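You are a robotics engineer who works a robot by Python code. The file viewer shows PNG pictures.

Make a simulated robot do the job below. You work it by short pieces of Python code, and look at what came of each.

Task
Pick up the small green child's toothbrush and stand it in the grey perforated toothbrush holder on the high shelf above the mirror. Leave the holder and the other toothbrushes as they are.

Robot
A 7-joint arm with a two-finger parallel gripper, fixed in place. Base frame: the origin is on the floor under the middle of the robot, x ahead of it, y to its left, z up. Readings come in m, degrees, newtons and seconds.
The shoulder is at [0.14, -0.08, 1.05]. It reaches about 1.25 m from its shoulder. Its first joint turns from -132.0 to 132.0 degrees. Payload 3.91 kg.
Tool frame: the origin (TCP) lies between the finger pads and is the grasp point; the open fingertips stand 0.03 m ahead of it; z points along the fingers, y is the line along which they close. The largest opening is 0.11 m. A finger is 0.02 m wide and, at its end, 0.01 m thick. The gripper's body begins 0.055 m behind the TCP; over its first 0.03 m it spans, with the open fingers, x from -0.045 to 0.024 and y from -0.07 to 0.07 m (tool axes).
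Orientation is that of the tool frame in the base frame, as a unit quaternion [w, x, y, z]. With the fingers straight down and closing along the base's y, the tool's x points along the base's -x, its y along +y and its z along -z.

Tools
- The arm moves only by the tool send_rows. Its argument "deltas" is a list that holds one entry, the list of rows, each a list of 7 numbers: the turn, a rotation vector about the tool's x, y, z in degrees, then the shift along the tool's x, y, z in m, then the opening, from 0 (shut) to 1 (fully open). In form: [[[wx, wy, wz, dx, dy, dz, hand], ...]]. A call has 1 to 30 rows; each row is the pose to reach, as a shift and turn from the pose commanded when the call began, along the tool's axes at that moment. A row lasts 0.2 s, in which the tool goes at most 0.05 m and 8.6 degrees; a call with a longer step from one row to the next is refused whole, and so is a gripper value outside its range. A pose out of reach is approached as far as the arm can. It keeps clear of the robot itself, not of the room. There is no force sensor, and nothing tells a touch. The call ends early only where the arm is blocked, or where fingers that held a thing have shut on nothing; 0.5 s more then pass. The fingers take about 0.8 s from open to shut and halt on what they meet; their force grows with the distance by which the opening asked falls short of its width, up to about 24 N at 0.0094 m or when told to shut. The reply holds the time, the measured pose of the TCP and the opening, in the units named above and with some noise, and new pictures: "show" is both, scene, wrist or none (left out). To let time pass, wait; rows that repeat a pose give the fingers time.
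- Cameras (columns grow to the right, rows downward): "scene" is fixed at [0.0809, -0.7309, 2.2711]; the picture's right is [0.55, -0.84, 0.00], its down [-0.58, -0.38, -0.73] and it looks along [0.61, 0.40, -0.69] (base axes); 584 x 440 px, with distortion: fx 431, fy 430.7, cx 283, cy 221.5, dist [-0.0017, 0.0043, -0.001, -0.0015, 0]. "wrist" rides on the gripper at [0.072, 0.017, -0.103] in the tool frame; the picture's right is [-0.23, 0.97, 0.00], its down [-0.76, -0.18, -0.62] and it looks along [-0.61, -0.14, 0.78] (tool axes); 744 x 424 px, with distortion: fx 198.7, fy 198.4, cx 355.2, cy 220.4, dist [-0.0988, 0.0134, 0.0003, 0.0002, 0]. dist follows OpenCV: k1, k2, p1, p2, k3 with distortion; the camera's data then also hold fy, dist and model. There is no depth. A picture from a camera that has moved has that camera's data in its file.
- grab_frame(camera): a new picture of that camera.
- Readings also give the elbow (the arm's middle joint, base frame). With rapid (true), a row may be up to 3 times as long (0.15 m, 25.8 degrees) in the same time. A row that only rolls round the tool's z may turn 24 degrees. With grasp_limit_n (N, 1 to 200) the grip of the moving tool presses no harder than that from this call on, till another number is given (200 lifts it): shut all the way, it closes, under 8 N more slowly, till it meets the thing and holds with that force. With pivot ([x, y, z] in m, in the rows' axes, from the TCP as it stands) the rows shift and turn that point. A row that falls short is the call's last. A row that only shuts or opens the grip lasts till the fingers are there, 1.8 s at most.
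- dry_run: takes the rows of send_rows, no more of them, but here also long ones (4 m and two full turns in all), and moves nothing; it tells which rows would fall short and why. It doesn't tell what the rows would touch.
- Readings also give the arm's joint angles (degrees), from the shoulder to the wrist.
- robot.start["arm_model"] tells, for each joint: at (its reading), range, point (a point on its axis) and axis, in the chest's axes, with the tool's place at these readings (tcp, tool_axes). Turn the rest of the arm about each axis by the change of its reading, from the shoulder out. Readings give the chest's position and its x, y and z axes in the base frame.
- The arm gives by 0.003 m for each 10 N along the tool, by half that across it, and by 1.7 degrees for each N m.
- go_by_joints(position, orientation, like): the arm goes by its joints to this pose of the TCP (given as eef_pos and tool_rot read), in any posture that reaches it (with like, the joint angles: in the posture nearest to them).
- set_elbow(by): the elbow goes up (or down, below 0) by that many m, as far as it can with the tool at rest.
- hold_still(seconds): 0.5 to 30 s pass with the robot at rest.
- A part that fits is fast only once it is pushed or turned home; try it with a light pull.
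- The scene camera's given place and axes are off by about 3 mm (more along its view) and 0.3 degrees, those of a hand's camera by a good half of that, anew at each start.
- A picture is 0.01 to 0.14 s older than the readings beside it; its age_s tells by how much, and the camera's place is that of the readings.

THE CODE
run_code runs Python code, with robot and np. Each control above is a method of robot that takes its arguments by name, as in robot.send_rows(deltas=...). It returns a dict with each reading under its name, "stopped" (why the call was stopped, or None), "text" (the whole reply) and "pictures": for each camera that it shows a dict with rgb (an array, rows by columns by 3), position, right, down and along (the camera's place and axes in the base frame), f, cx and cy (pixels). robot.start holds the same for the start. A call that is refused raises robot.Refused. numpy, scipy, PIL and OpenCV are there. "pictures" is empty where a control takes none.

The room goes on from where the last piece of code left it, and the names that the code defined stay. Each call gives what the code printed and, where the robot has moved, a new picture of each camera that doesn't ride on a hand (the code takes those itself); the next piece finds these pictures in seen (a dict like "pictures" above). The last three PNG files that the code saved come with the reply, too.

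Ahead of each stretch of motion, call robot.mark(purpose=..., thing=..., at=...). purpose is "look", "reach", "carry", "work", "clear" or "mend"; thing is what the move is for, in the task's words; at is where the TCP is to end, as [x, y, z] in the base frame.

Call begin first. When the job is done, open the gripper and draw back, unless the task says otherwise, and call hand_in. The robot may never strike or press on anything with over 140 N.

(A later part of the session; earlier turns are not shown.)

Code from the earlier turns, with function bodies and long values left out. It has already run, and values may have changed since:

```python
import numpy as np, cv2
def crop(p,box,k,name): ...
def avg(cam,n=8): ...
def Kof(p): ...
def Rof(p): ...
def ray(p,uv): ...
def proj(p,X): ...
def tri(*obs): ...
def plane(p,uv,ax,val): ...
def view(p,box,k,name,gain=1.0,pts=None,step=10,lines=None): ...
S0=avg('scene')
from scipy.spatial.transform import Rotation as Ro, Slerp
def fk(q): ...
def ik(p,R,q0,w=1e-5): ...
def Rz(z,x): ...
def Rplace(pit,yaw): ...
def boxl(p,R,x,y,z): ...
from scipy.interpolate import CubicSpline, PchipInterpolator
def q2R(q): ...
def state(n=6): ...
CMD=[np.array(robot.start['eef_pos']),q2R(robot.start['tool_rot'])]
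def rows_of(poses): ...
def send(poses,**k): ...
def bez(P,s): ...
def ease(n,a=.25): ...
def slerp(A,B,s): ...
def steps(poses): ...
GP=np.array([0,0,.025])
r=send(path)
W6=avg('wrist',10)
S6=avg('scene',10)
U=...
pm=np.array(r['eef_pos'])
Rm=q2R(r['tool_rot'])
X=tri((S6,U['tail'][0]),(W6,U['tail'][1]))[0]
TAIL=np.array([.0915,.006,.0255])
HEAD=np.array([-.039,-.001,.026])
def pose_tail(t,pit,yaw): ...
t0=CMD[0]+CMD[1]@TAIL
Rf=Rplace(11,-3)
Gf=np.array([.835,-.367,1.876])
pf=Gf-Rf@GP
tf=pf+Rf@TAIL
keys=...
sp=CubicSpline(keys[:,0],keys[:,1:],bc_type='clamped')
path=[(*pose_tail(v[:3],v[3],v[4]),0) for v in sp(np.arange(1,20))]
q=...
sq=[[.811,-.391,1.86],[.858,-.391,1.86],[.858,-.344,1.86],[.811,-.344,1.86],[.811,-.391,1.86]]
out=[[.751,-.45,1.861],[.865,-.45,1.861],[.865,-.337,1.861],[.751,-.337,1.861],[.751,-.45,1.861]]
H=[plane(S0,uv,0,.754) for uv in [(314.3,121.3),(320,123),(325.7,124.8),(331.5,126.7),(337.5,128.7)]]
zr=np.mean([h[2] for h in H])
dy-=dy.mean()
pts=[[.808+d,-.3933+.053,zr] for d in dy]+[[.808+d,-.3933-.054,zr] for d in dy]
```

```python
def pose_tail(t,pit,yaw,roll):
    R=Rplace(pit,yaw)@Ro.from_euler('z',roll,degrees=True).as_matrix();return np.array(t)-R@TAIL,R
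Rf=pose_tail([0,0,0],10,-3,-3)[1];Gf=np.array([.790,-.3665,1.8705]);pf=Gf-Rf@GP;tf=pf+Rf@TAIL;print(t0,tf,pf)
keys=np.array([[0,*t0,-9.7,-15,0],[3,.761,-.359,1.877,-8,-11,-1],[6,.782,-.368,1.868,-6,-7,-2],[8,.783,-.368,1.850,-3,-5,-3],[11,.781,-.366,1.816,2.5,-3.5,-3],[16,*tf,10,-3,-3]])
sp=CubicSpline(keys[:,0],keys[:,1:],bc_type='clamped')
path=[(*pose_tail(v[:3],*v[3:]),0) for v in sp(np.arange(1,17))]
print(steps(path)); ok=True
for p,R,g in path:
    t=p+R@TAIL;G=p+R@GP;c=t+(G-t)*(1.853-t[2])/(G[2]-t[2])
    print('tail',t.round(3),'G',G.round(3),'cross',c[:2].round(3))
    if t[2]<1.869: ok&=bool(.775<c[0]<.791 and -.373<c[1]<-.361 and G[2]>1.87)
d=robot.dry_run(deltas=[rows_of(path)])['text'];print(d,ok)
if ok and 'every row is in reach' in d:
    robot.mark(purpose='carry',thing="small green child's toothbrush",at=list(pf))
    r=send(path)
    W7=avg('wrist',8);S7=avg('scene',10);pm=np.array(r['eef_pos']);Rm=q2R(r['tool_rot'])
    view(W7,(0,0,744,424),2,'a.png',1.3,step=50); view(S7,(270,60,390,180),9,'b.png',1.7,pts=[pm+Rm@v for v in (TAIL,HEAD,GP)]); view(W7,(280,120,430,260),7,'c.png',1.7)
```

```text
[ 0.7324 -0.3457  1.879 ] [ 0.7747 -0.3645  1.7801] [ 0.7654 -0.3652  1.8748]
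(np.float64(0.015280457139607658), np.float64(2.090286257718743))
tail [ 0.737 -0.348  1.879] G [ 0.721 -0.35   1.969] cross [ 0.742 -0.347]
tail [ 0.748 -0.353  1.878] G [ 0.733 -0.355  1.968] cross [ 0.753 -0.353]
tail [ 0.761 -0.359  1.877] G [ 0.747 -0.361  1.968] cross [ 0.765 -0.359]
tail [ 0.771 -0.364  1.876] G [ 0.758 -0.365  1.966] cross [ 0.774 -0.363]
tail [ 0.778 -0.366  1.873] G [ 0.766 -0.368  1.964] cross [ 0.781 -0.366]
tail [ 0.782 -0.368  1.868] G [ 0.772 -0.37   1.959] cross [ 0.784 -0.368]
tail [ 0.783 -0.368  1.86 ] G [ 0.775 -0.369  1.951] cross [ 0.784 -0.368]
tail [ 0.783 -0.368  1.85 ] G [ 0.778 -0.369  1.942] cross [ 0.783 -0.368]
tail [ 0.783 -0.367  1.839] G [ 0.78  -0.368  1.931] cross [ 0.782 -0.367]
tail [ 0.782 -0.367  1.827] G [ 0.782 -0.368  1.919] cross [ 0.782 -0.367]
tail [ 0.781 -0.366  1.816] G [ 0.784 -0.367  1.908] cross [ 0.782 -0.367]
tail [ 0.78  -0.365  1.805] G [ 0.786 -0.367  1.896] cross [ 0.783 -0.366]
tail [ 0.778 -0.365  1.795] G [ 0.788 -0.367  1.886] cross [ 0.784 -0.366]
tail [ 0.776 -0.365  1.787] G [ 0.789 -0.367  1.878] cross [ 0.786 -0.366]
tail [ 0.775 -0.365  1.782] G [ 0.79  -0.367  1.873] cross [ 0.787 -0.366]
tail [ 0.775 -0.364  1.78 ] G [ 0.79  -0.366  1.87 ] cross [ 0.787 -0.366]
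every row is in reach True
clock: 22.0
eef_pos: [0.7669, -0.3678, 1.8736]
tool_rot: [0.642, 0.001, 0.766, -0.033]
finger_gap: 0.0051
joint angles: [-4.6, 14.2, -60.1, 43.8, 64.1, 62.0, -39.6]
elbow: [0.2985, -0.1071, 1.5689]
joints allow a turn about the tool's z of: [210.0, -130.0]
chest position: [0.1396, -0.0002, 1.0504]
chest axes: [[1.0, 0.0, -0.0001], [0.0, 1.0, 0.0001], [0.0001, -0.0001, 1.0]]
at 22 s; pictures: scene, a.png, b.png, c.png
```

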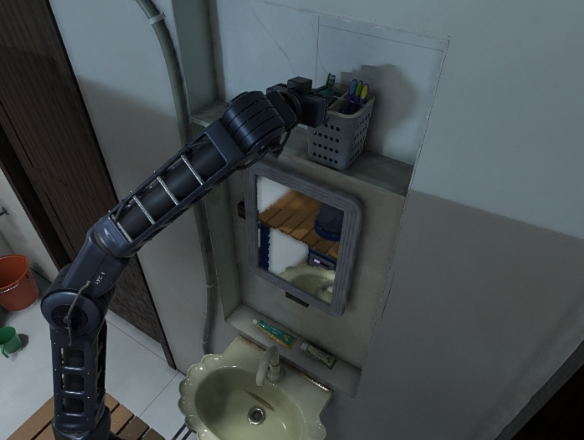

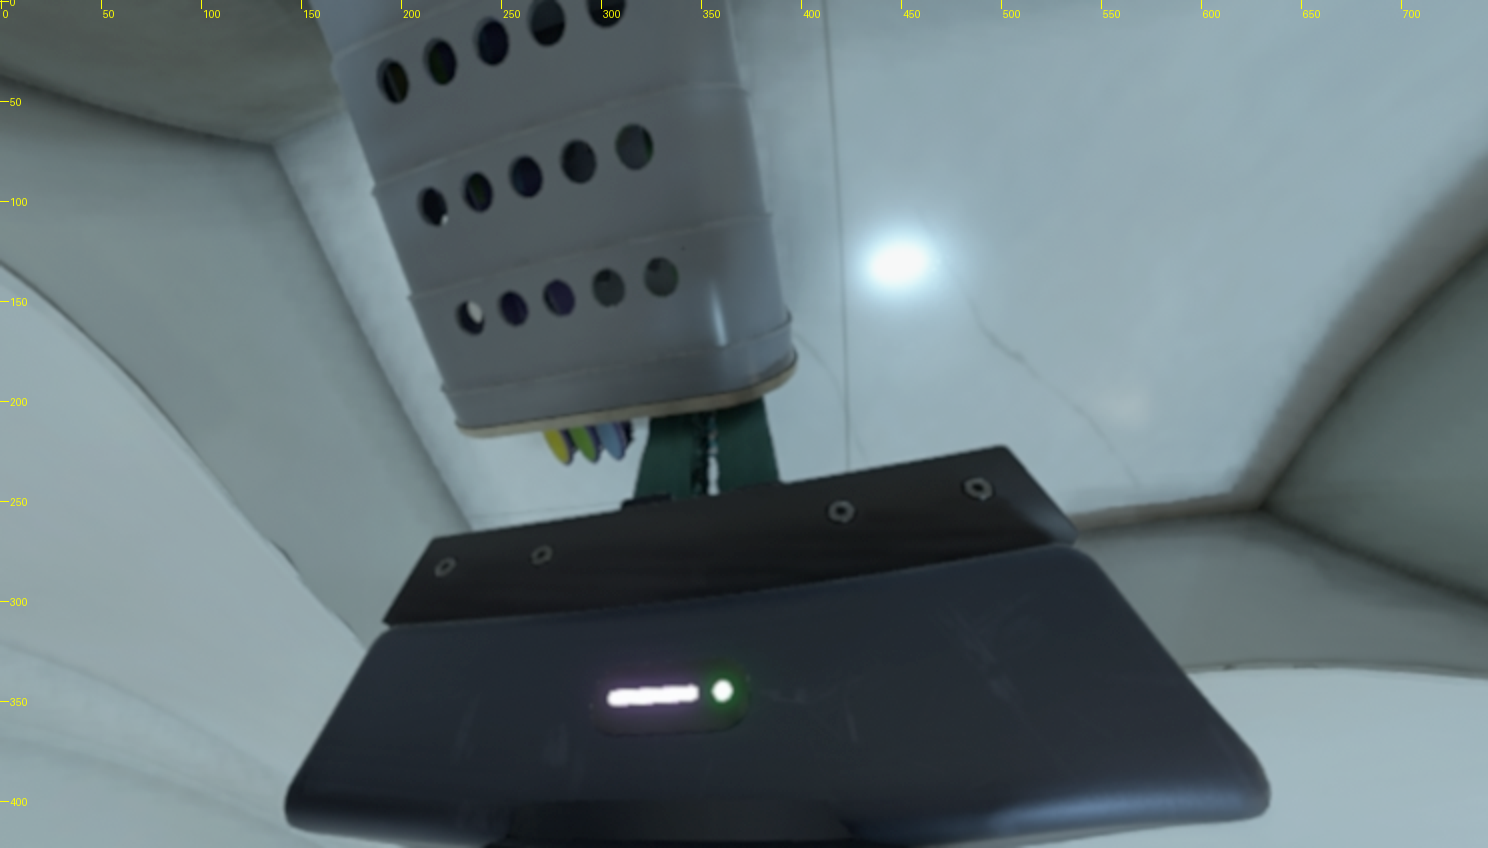

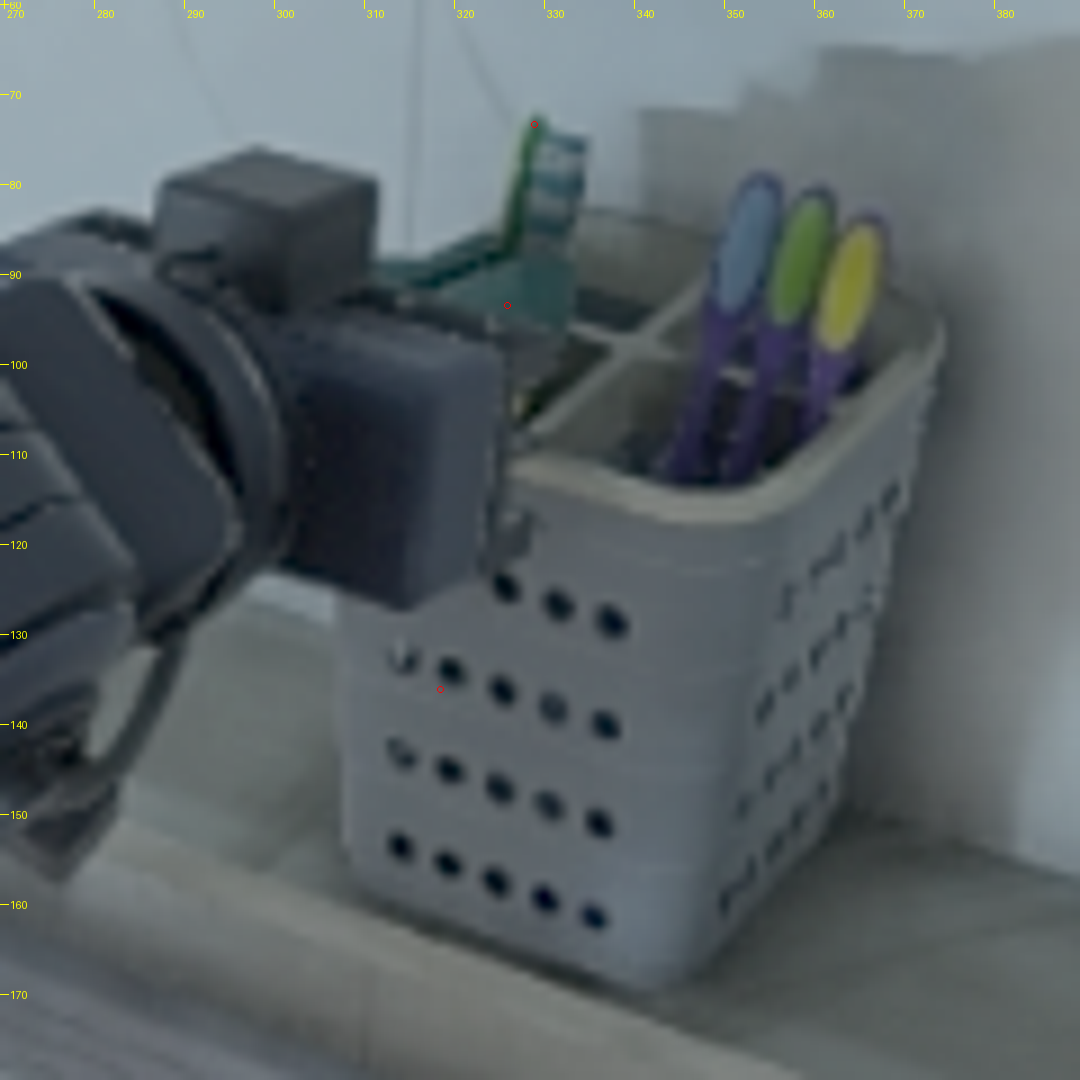

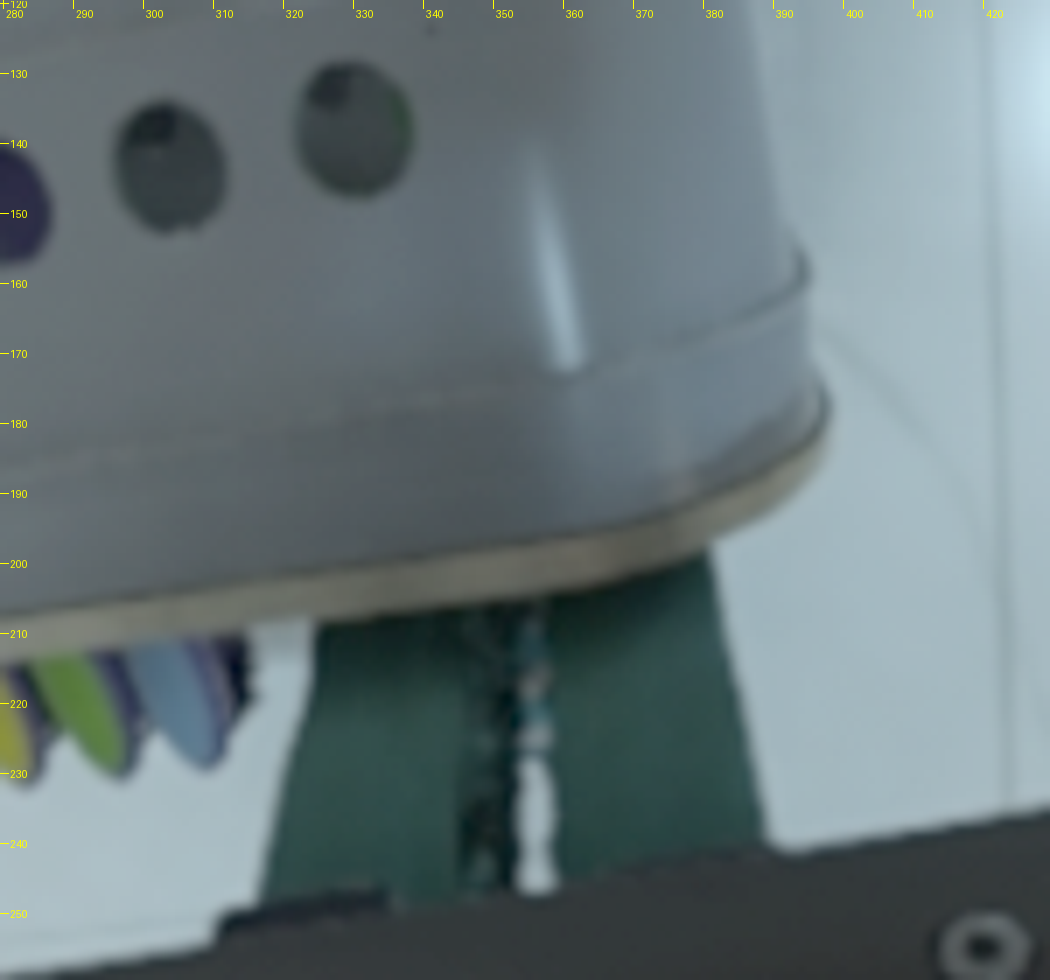

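```python
tgt=CMD[0]+[0,.001,.0025]
robot.mark(purpose='clear',thing="small green child's toothbrush",at=list(tgt))
r=send([(tgt,CMD[1],.28)],grasp_limit_n=200)
W8=avg('wrist',8);S8=avg('scene',10)
view(W8,(0,0,744,424),2,'a.png',1.5,step=50); view(S8,(270,60,390,180),9,'b.png',1.7); view(W8,(280,120,430,260),7,'c.png',1.7)
```

```text
clock: 22.9
eef_pos: [0.7658, -0.3655, 1.8763]
tool_rot: [0.642, 0.001, 0.766, -0.033]
finger_gap: 0.0308
joint angles: [-4.3, 14.3, -60.1, 43.3, 64.2, 62.3, -39.3]
elbow: [0.2968, -0.1054, 1.5672]
joints allow a turn about the tool's z of: [210.0, -130.0]
chest position: [0.1396, -0.0002, 1.0504]
chest axes: [[1.0, 0.0, -0.0001], [0.0, 1.0, 0.0001], [0.0001, -0.0001, 1.0]]
at 23 s; pictures: scene, a.png, b.png, c.png
```

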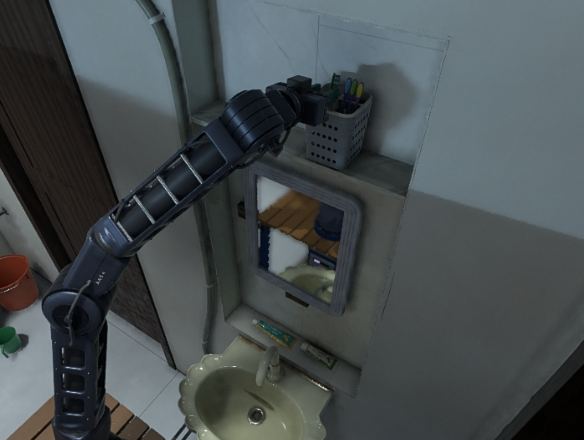

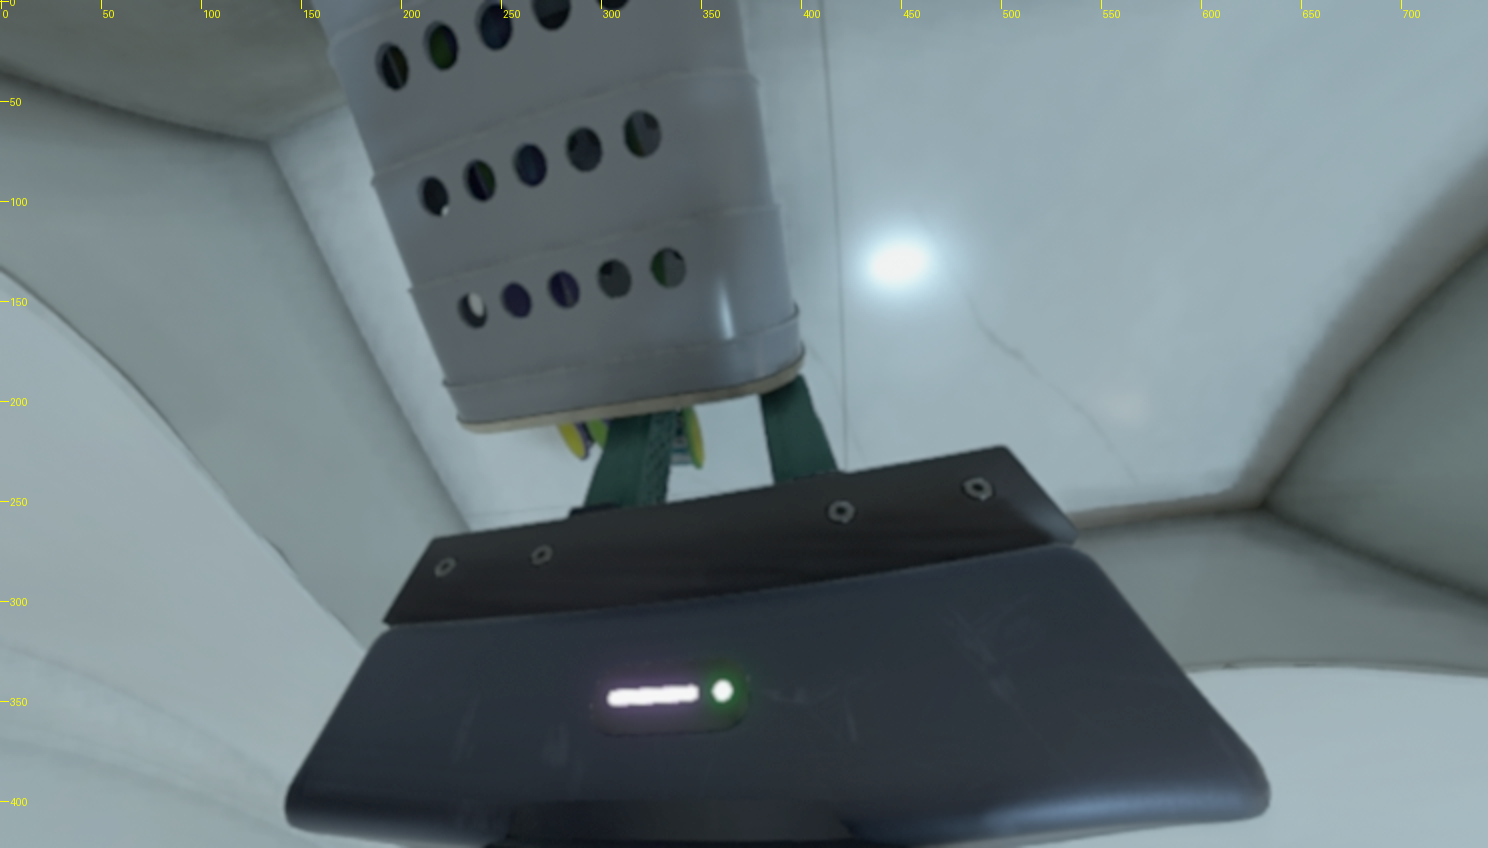

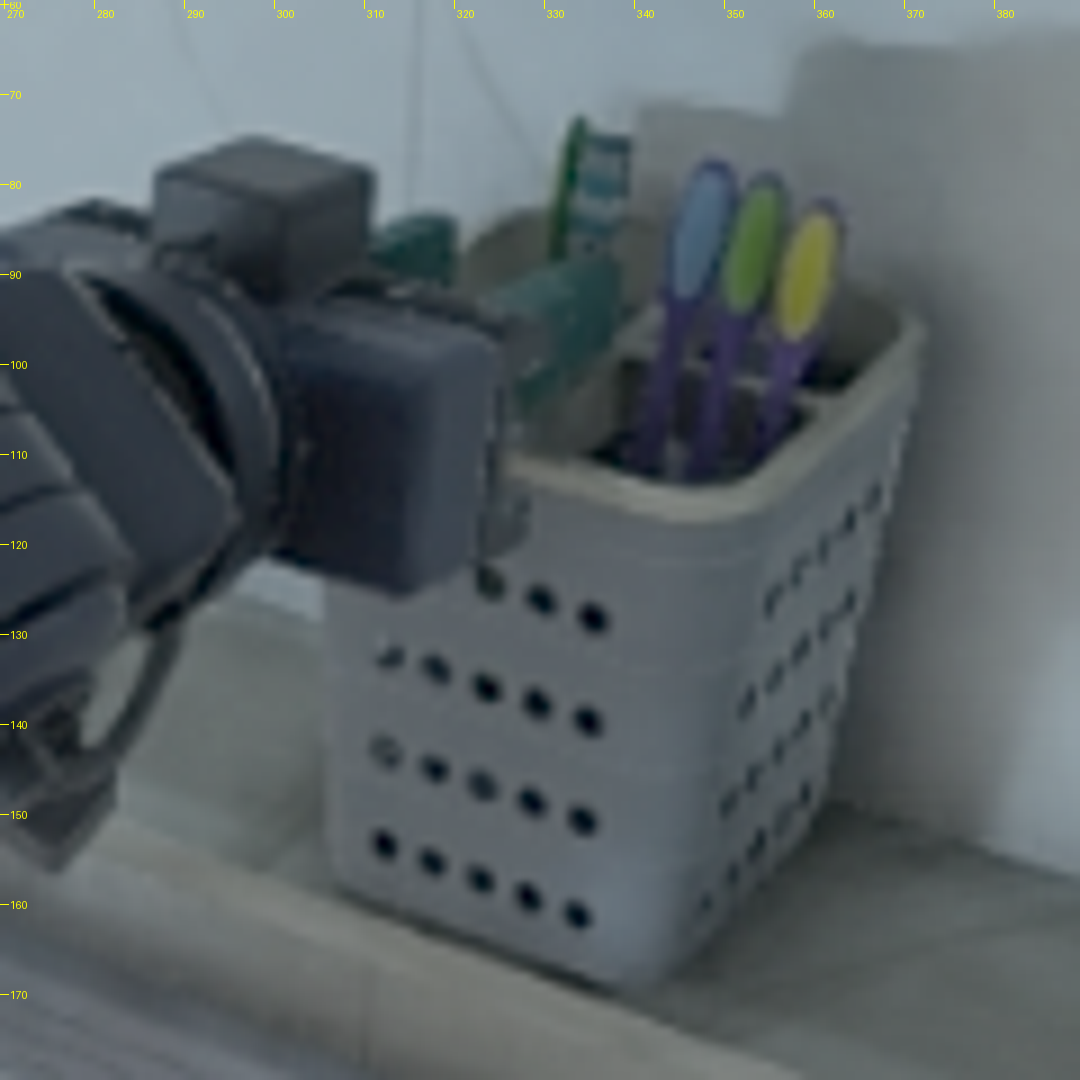

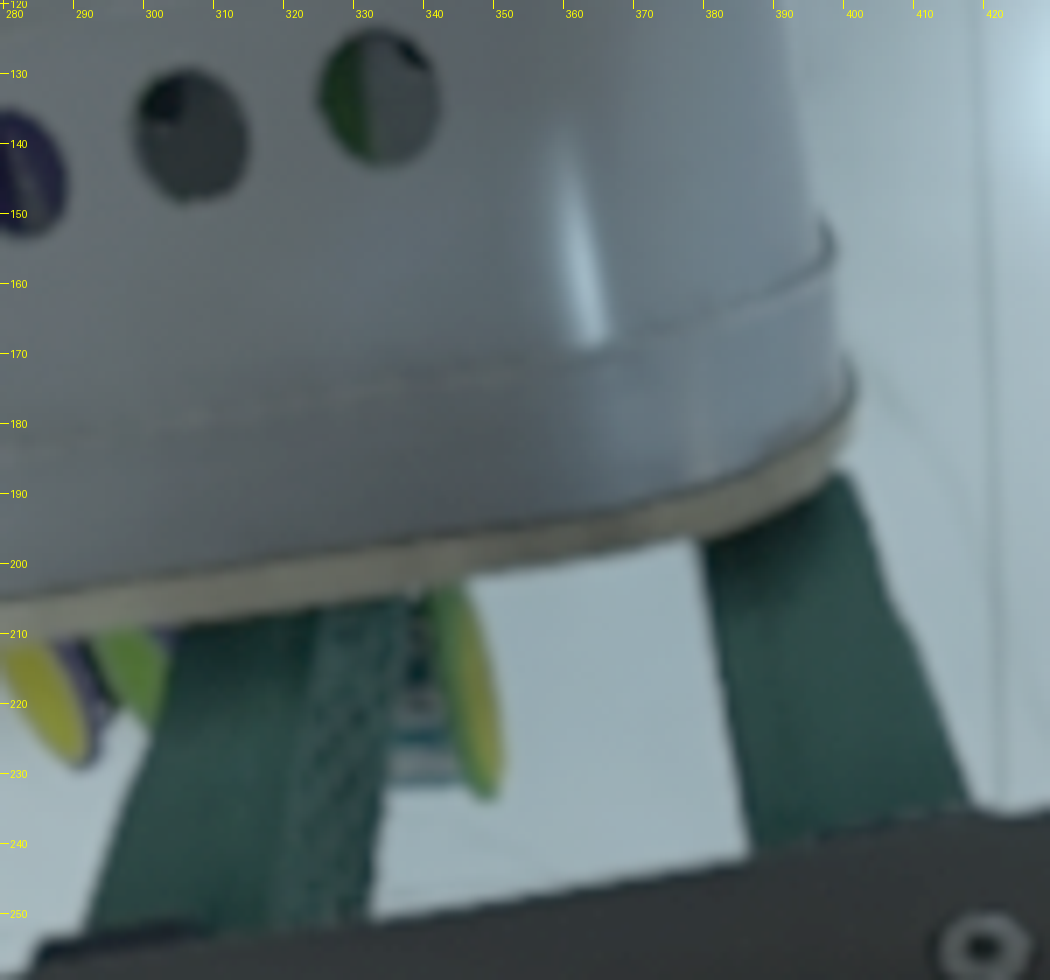

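```python
def cen(p,uv,rad):
    g=p['rgb'].astype(float).mean(2);u,v=uv
    for _ in range(4):
        yy,xx=np.mgrid[0:g.shape[0],0:g.shape[1]];d=np.hypot(xx-u,yy-v);bg=np.median(g[(d>rad)&(d<rad*1.25)]);w=np.clip(bg-g-3,0,12 if rad>5 else 100)*(d<=rad);u,v=(w*xx).sum()/w.sum(),(w*yy).sum()/w.sum()
    return np.array([u,v])
for nm,S,W,su,wu in [('before',S7,W7,[(337.5,128.7),(331.5,126.7),(336.7,140),(331,138),(325.3,136.2),(319.7,134.2),(336,151),(330.5,149),(325,147)],[(235,158),(256.5,154),(279.5,148.5),(216,103),(239,95.5),(263,88),(289,80.5),(196.5,40),(220,30.5),(245.5,20.5)]),
 ('after',S8,W8,[(335.3,128.2),(329.5,126.2),(334.7,139.7),(329.2,137.7),(323.5,135.8),(318,133.8),(334.2,150.7),(328.5,148.7),(323,146.7)],[(236,155),(258,149.5),(282,144.5),(217,97.5),(240,90),(265,82),(292,74),(196.5,33),(221,23),(247.5,12.5)])]:
    res=[tri((S,cen(S,a,2.8)),(W,np.array(b))) for a,b in zip(su,wu)];X=np.array([x[0] for x in res]);print(nm,W['position']);print(X,X.mean(0))
for x in (.748,.751,.754): print(x,plane(W7,(352,205),0,x),plane(W7,(352,197),0,x),plane(W7,(300,210.5),0,x),plane(S6,(326,111.5),0,x),plane(W8,(352,201.5),0,x))
pm=np.array(r['eef_pos']);Rm=q2R(r['tool_rot']);print(CMD[0])
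for y in (.0154,.0254,-.0154,-.0254): print(y,pm+Rm@[.01,y,.03],pm+Rm@[.01,y+np.sign(y)*.005*(abs(y)>.02),0])
h=tri((S8,(333.7,72.3)),(W8,(349,234)));print('head',h,Rm.T@(h[0]-pm))
print('yel',tri((S8,(361,81.5)),(W8,(292,229.5))),'blue',plane(S8,(349,77),0,.806),plane(S8,(343.5,100),0,.797))
view(S8,(300,65,380,125),15,'a.png',1.9,step=5,lines=boxl(pm,Rm,(-.01,.01),(-.0254,-.0154),(0,.03))+boxl(pm,Rm,(-.01,.01),(.0254,.0154),(0,.03)))
```

```text
before [ 0.6538 -0.3479  1.8195]
[[ 0.7508 -0.4206  1.8268]
 [ 0.7505 -0.4077  1.8271]
 [ 0.7559 -0.4103  1.8143]
 [ 0.7434 -0.4124  1.8037]
 [ 0.743  -0.4001  1.804 ]
 [ 0.7422 -0.3879  1.8045]
 [ 0.7772 -0.403   1.7774]
 [ 0.7447 -0.4125  1.7786]
 [ 0.7438 -0.4004  1.7792]] [ 0.7502 -0.4061  1.8017]
after [ 0.6541 -0.3457  1.8212]
[[ 0.75   -0.4165  1.8271]
 [ 0.7506 -0.4036  1.8271]
 [ 0.7558 -0.4059  1.8142]
 [ 0.7432 -0.4085  1.8038]
 [ 0.7425 -0.3963  1.804 ]
 [ 0.7419 -0.384   1.8044]
 [ 0.7784 -0.3983  1.7762]
 [ 0.7439 -0.4084  1.7788]
 [ 0.743  -0.3962  1.7794]] [ 0.7499 -0.402   1.8017]
0.748 [ 0.748  -0.3646  1.8608] [ 0.748  -0.3638  1.8563] [ 0.748  -0.3936  1.86  ] [ 0.748  -0.3943  1.8577] [ 0.748  -0.3619  1.8606]
0.751 [ 0.751  -0.3652  1.8621] [ 0.751  -0.3643  1.8575] [ 0.751  -0.3951  1.8612] [ 0.751  -0.3928  1.8559] [ 0.751  -0.3624  1.8619]
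0.754 [ 0.754  -0.3657  1.8634] [ 0.754  -0.3648  1.8587] [ 0.754  -0.3965  1.8625] [ 0.754  -0.3913  1.854 ] [ 0.754  -0.3629  1.8631]
[ 0.7654 -0.3642  1.8773]
0.0154 [ 0.7942 -0.3521  1.8605] [ 0.7647 -0.3505  1.8657]
0.0254 [ 0.7947 -0.3421  1.86  ] [ 0.7654 -0.3356  1.865 ]
-0.0154 [ 0.7929 -0.3828  1.862 ] [ 0.7634 -0.3813  1.8672]
-0.0254 [ 0.7924 -0.3928  1.8625] [ 0.7627 -0.3962  1.868 ]
head (array([ 0.7989, -0.3788,  1.9122]), [array([0.1, 0. ]), array([0.1, 0.1])]) [-0.0406 -0.0136  0.027 ]
yel (array([ 0.8063, -0.4335,  1.9051]), [array([-0., -0.]), array([-0.1, -0. ])]) blue [ 0.806  -0.4082  1.9076] [ 0.797  -0.4059  1.8634]
at 23 s; pictures: a.png
```

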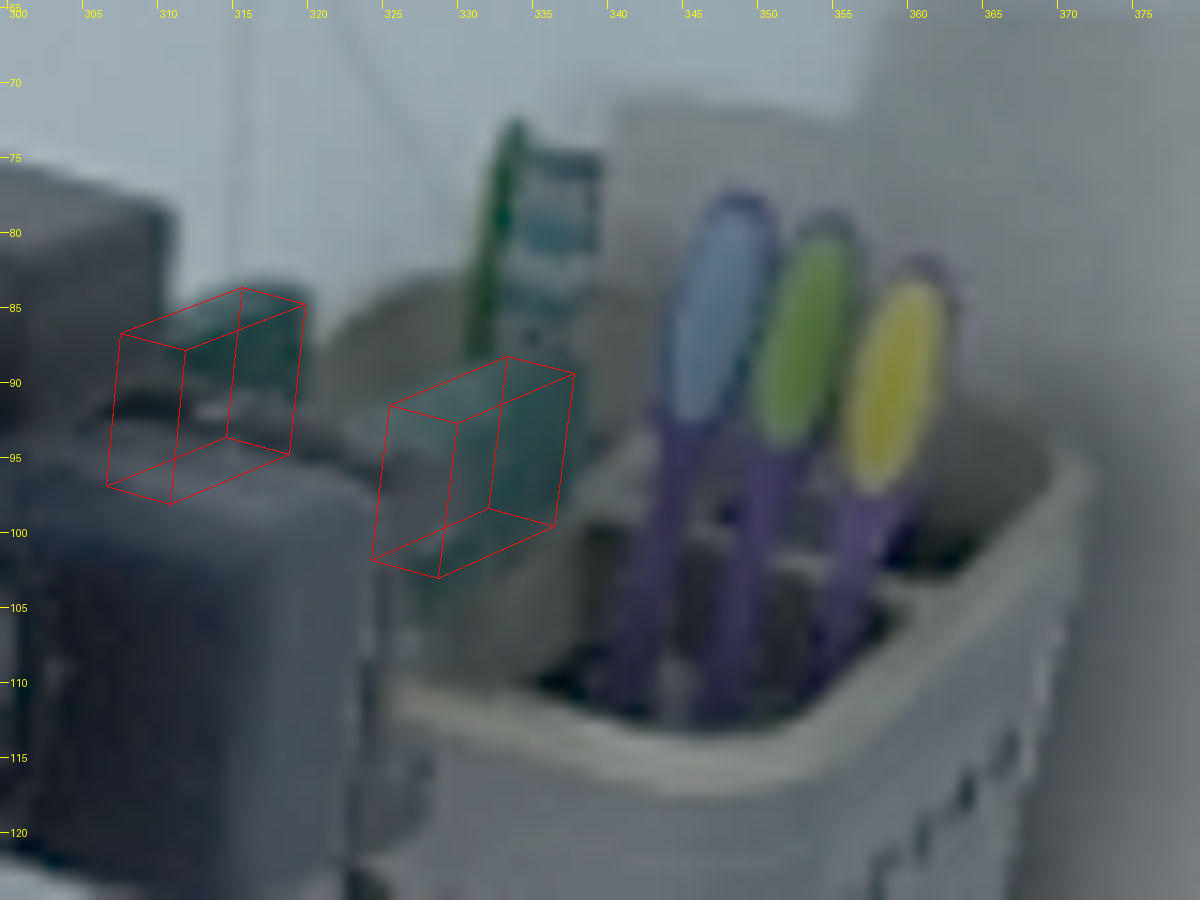

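```python
F=np.array([.01,-.0154,.03])
def pose_F(t,pit,yaw,roll):
    R=Rplace(pit,yaw)@Ro.from_euler('z',roll,degrees=True).as_matrix();return np.array(t)-R@F,R
f0=CMD[0]+CMD[1]@F;print(f0)
keys=np.array([[0,*f0,10,-3,-3],[2,f0[0]-.0005,f0[1],1.8675,11,-3,-1.5],[6,.772,-.373,1.8678,16.5,-3,0],[11,.748,-.3695,1.8675,20,-3,0]])
sp=PchipInterpolator(keys[:,0],keys[:,1:])
path=[(*pose_F(v[:3],*v[3:]),.28) for v in sp(np.arange(1,12))]
q=np.array(r['joint angles'])
for p,R,g in path:
    q,e=ik(p,R,q);print((p+R@F),(p+R@[.01,.0254,.03]),q.round(0),round(e,4))
d=robot.dry_run(deltas=[rows_of(path)])['text'];print(d)
if 'every row is in reach' in d:
    robot.mark(purpose='clear',thing="small green child's toothbrush",at=list(path[-1][0]))
    r=send(path)
    W9=avg('wrist',8);S9=avg('scene',10);pm=np.array(r['eef_pos']);Rm=q2R(r['tool_rot']);print(pm+Rm@F)
    view(W9,(0,0,744,424),2,'a.png',1.5,step=50); view(S9,(270,60,390,180),9,'b.png',1.7); view(W9,(280,120,430,260),7,'c.png',1.7)
```

```text
[ 0.7925 -0.3816  1.8631]
[ 0.7924 -0.3816  1.866 ] [ 0.7942 -0.3408  1.8645] [ -3.  15. -60.  42.  64.  63. -38.] 0.0
[ 0.792  -0.3816  1.8675] [ 0.7939 -0.3408  1.8665] [ -2.  16. -60.  40.  65.  65. -36.] 0.0
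[ 0.7895 -0.3804  1.8676] [ 0.7915 -0.3397  1.867 ] [ -1.  16. -60.  39.  65.  66. -35.] 0.0
[ 0.7842 -0.3778  1.8677] [ 0.7863 -0.3371  1.8674] [ -0.  16. -60.  37.  65.  69. -33.] 0.0
[ 0.7778 -0.3749  1.8678] [ 0.7799 -0.3342  1.8677] [  1.  17. -61.  36.  64.  71. -31.] 0.0
[ 0.772  -0.373   1.8678] [ 0.7741 -0.3323  1.8678] [  1.  17. -61.  35.  64.  73. -30.] 0.0
[ 0.7671 -0.3719  1.8678] [ 0.7693 -0.3312  1.8678] [  2.  17. -61.  34.  64.  74. -30.] 0.0
[ 0.7623 -0.371   1.8678] [ 0.7644 -0.3302  1.8678] [  2.  17. -61.  34.  64.  75. -30.] 0.0
[ 0.7575 -0.3702  1.8677] [ 0.7596 -0.3295  1.8677] [  3.  17. -61.  33.  64.  76. -29.] 0.0
[ 0.7527 -0.3697  1.8676] [ 0.7548 -0.3289  1.8676] [  3.  16. -61.  33.  63.  77. -29.] 0.0
[ 0.748  -0.3695  1.8675] [ 0.7501 -0.3288  1.8675] [  2.  16. -61.  33.  63.  78. -29.] 0.0
every row is in reach
clock: 25.6
eef_pos: [0.7247, -0.3541, 1.8871]
tool_rot: [0.576, 0.02, 0.817, -0.016]
finger_gap: 0.0308
joint angles: [3.0, 16.0, -60.1, 33.3, 62.6, 77.3, -29.4]
elbow: [0.3074, -0.1258, 1.5614]
joints allow a turn about the tool's z of: [200.0, -140.0]
chest position: [0.1396, -0.0001, 1.0504]
chest axes: [[1.0, 0.0, 0.0], [0.0, 1.0, 0.0], [0.0, 0.0, 1.0]]
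[ 0.7488 -0.3708  1.8677]
at 26 s; pictures: scene, a.png, b.png, c.png
```

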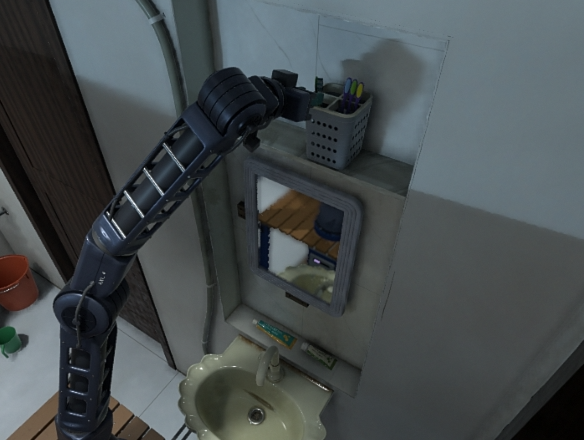

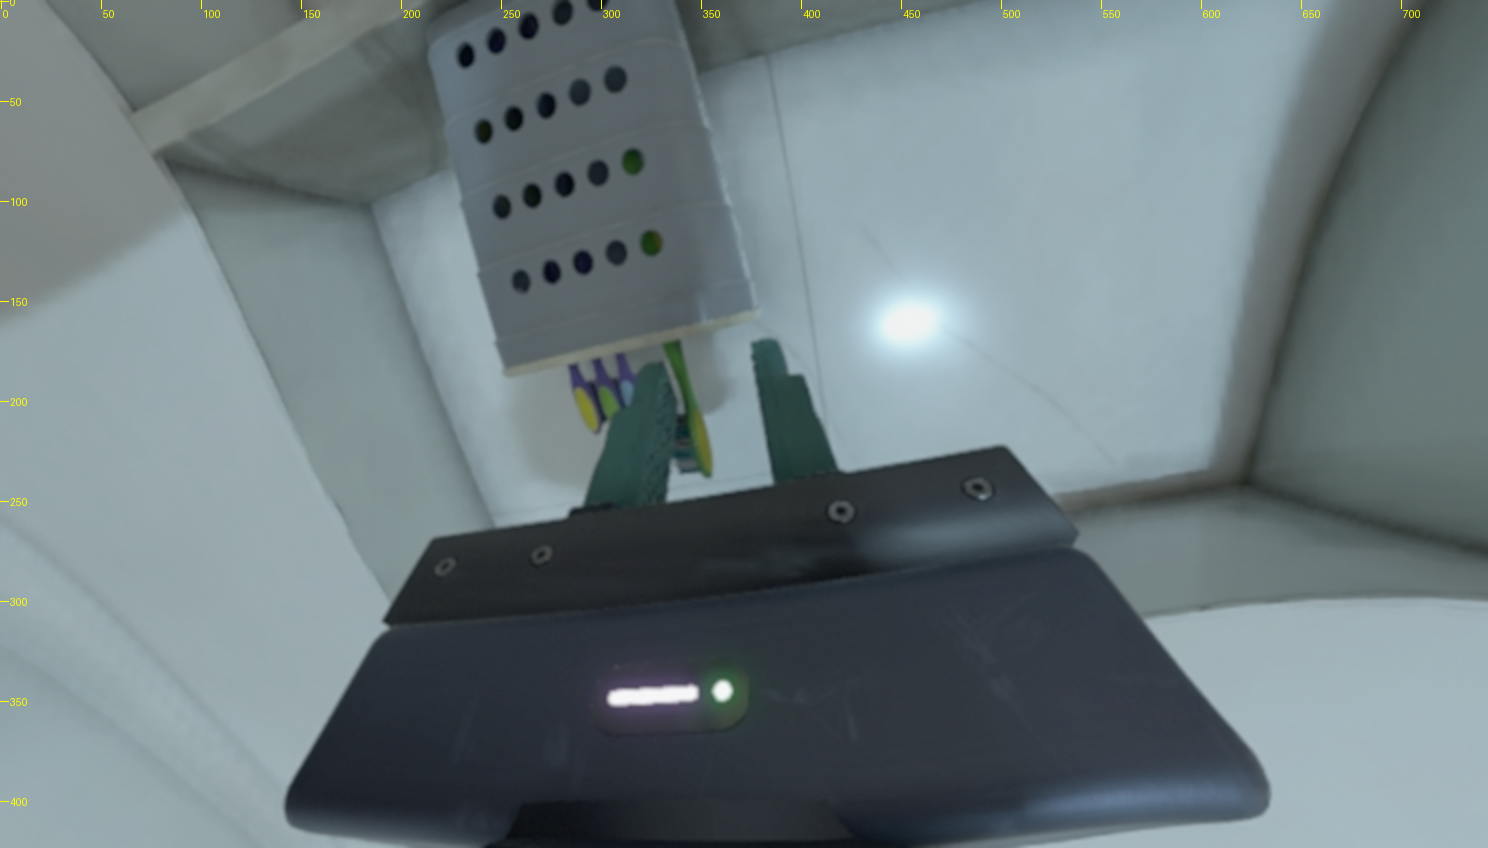

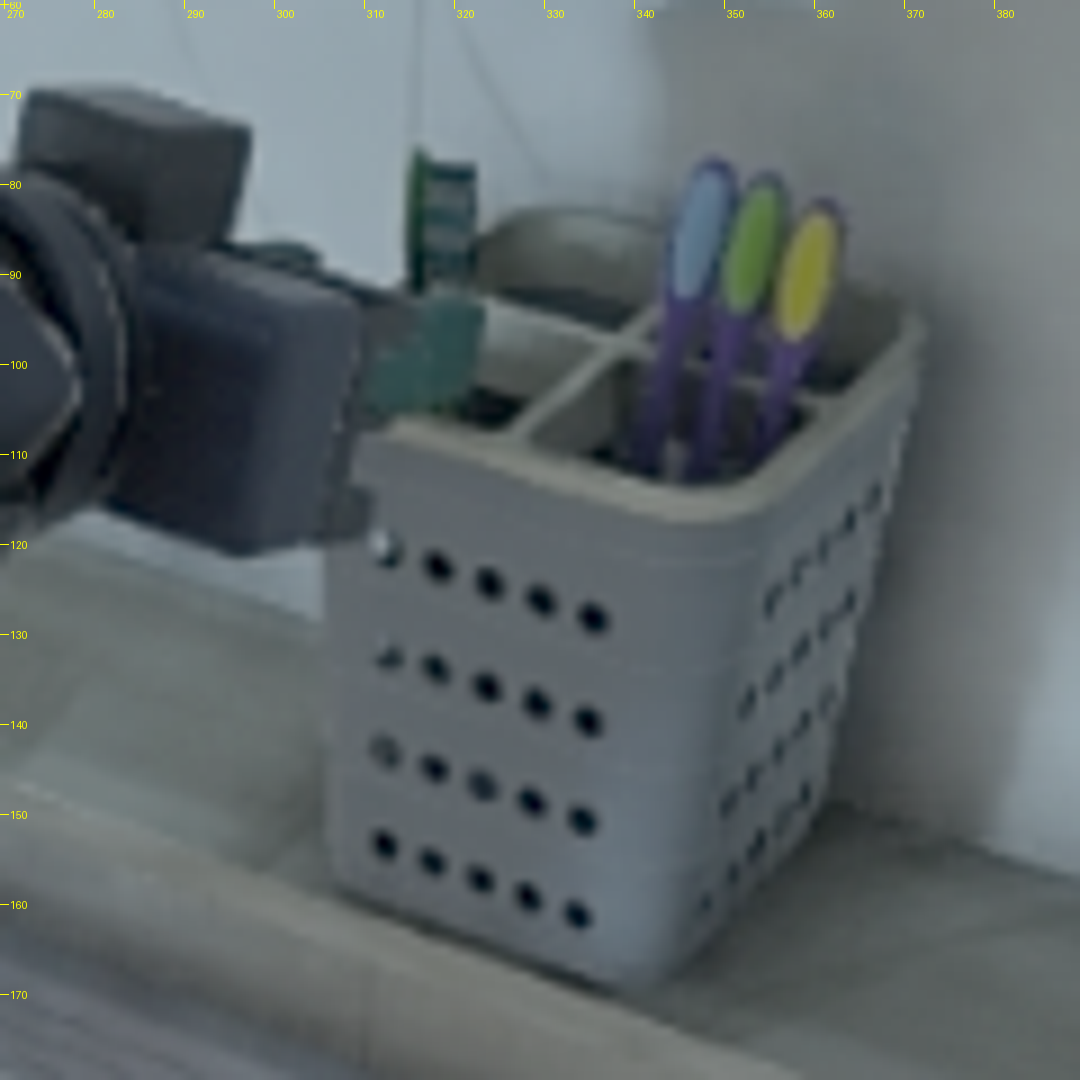

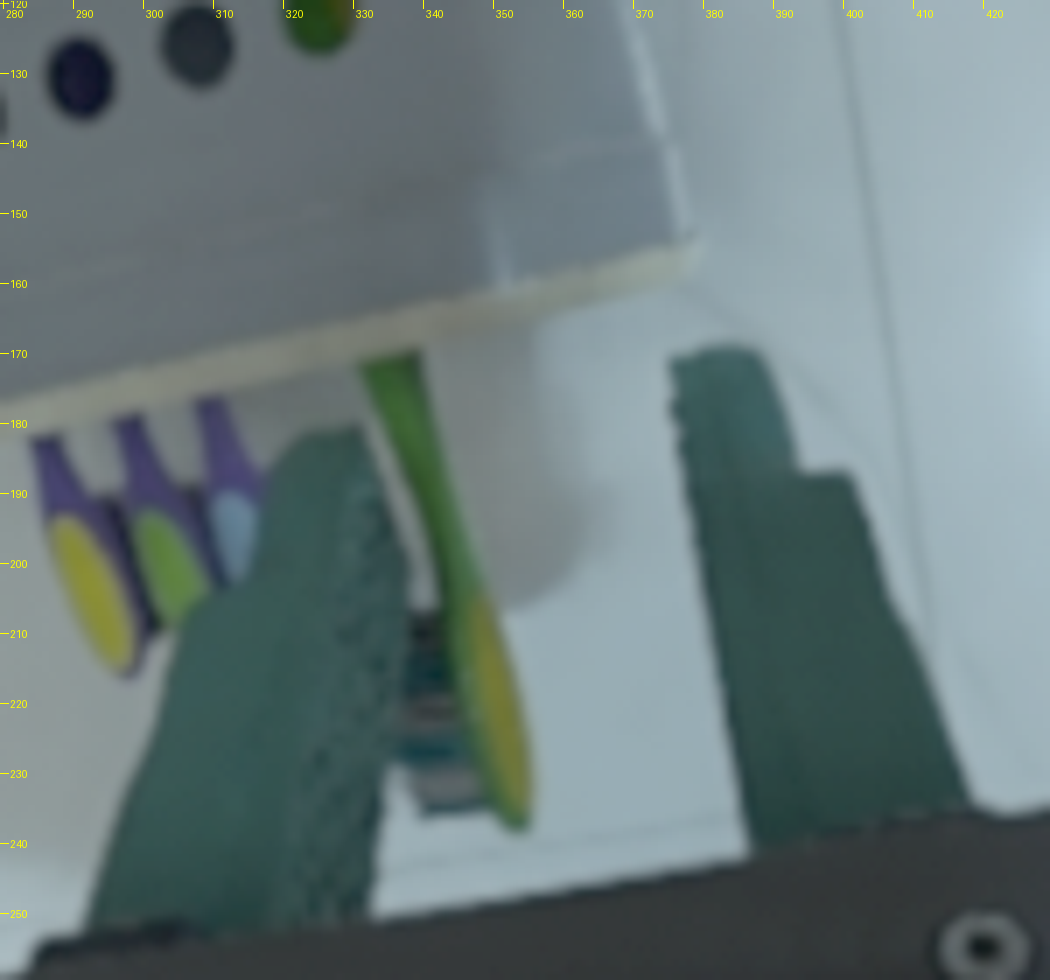

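```python
h=tri((S9,(316.3,75.7)),(W9,(353,238.3)));h2=tri((S9,(316,91.5)),(W9,(346,206)));b=tri((S9,(321.7,78)),(W9,(339.5,236)))
for x in (h,h2,b): print(x,Rm.T@(x[0]-pm))
print(plane(W9,(335,170.5),0,.761),plane(W9,(315,80),0,.772),pm+Rm@[-.01,-.0154,.03])
view(S9,(300,70,345,115),22,'a.png',2.0,step=5,lines=boxl(pm,Rm,(-.01,.01),(-.0254,-.0154),(0,.03)))
```

```text
(array([ 0.7553, -0.366 ,  1.9182]), [array([0.4, 0.4]), array([1.1, 0.6])]) [-0.0397 -0.0104  0.0189]
(array([ 0.7547, -0.3663,  1.8885]), [array([-0.1, -0.2]), array([-0.4, -0.3])]) [-0.0116 -0.0107  0.0283]
(array([ 0.7569, -0.377 ,  1.9154]), [array([0.6, 0.7]), array([1.6, 1. ])]) [-0.0378 -0.0213  0.0219]
[ 0.761  -0.3695  1.8603] [ 0.772  -0.3711  1.7899] [ 0.7555 -0.3711  1.8865]
at 26 s; pictures: a.png
```

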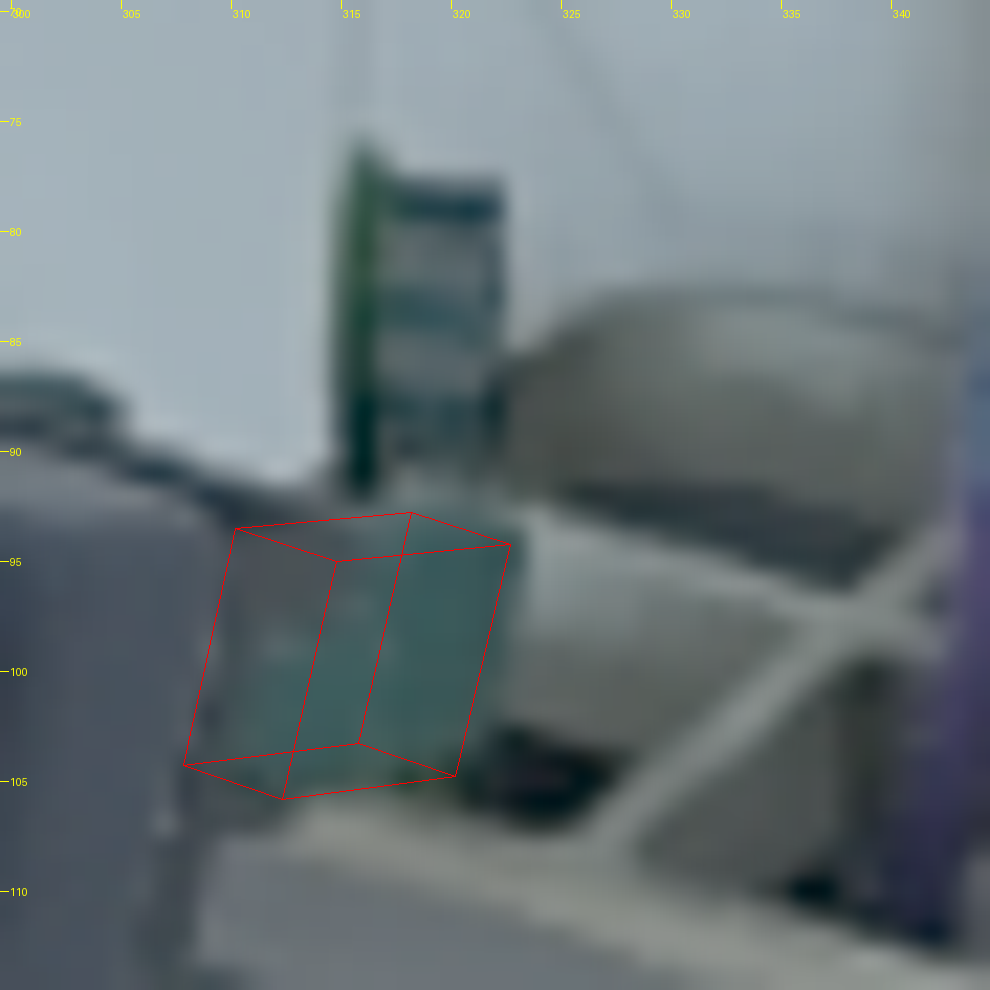

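```python
p0=CMD[0].copy();tgt=p0+[-.012,-.001,-.002]
robot.mark(purpose='clear',thing="small green child's toothbrush",at=list(tgt))
r=send([(p0+(tgt-p0)*s,CMD[1],.28) for s in (.3,.7,1)])
W10=avg('wrist',8);S10=avg('scene',10);pm=np.array(r['eef_pos']);Rm=q2R(r['tool_rot']);print(pm+Rm@F)
view(W10,(0,0,744,424),2,'a.png',1.5,step=50); view(S10,(270,60,390,180),9,'b.png',1.7); view(W10,(220,0,430,260),4,'c.png',1.9)
```

```text
clock: 26.6
eef_pos: [0.7117, -0.3553, 1.884]
tool_rot: [0.576, 0.02, 0.817, -0.015]
finger_gap: 0.0308
joint angles: [0.0, 14.0, -60.7, 36.5, 60.2, 76.4, -30.6]
elbow: [0.294, -0.1202, 1.5702]
joints allow a turn about the tool's z of: [200.0, -140.0]
chest position: [0.1396, -0.0002, 1.0504]
chest axes: [[1.0, 0.0, -0.0001], [0.0, 1.0, 0.0001], [0.0001, -0.0001, 1.0]]
[ 0.7358 -0.372   1.8645]
at 27 s; pictures: scene, a.png, b.png, c.png
```

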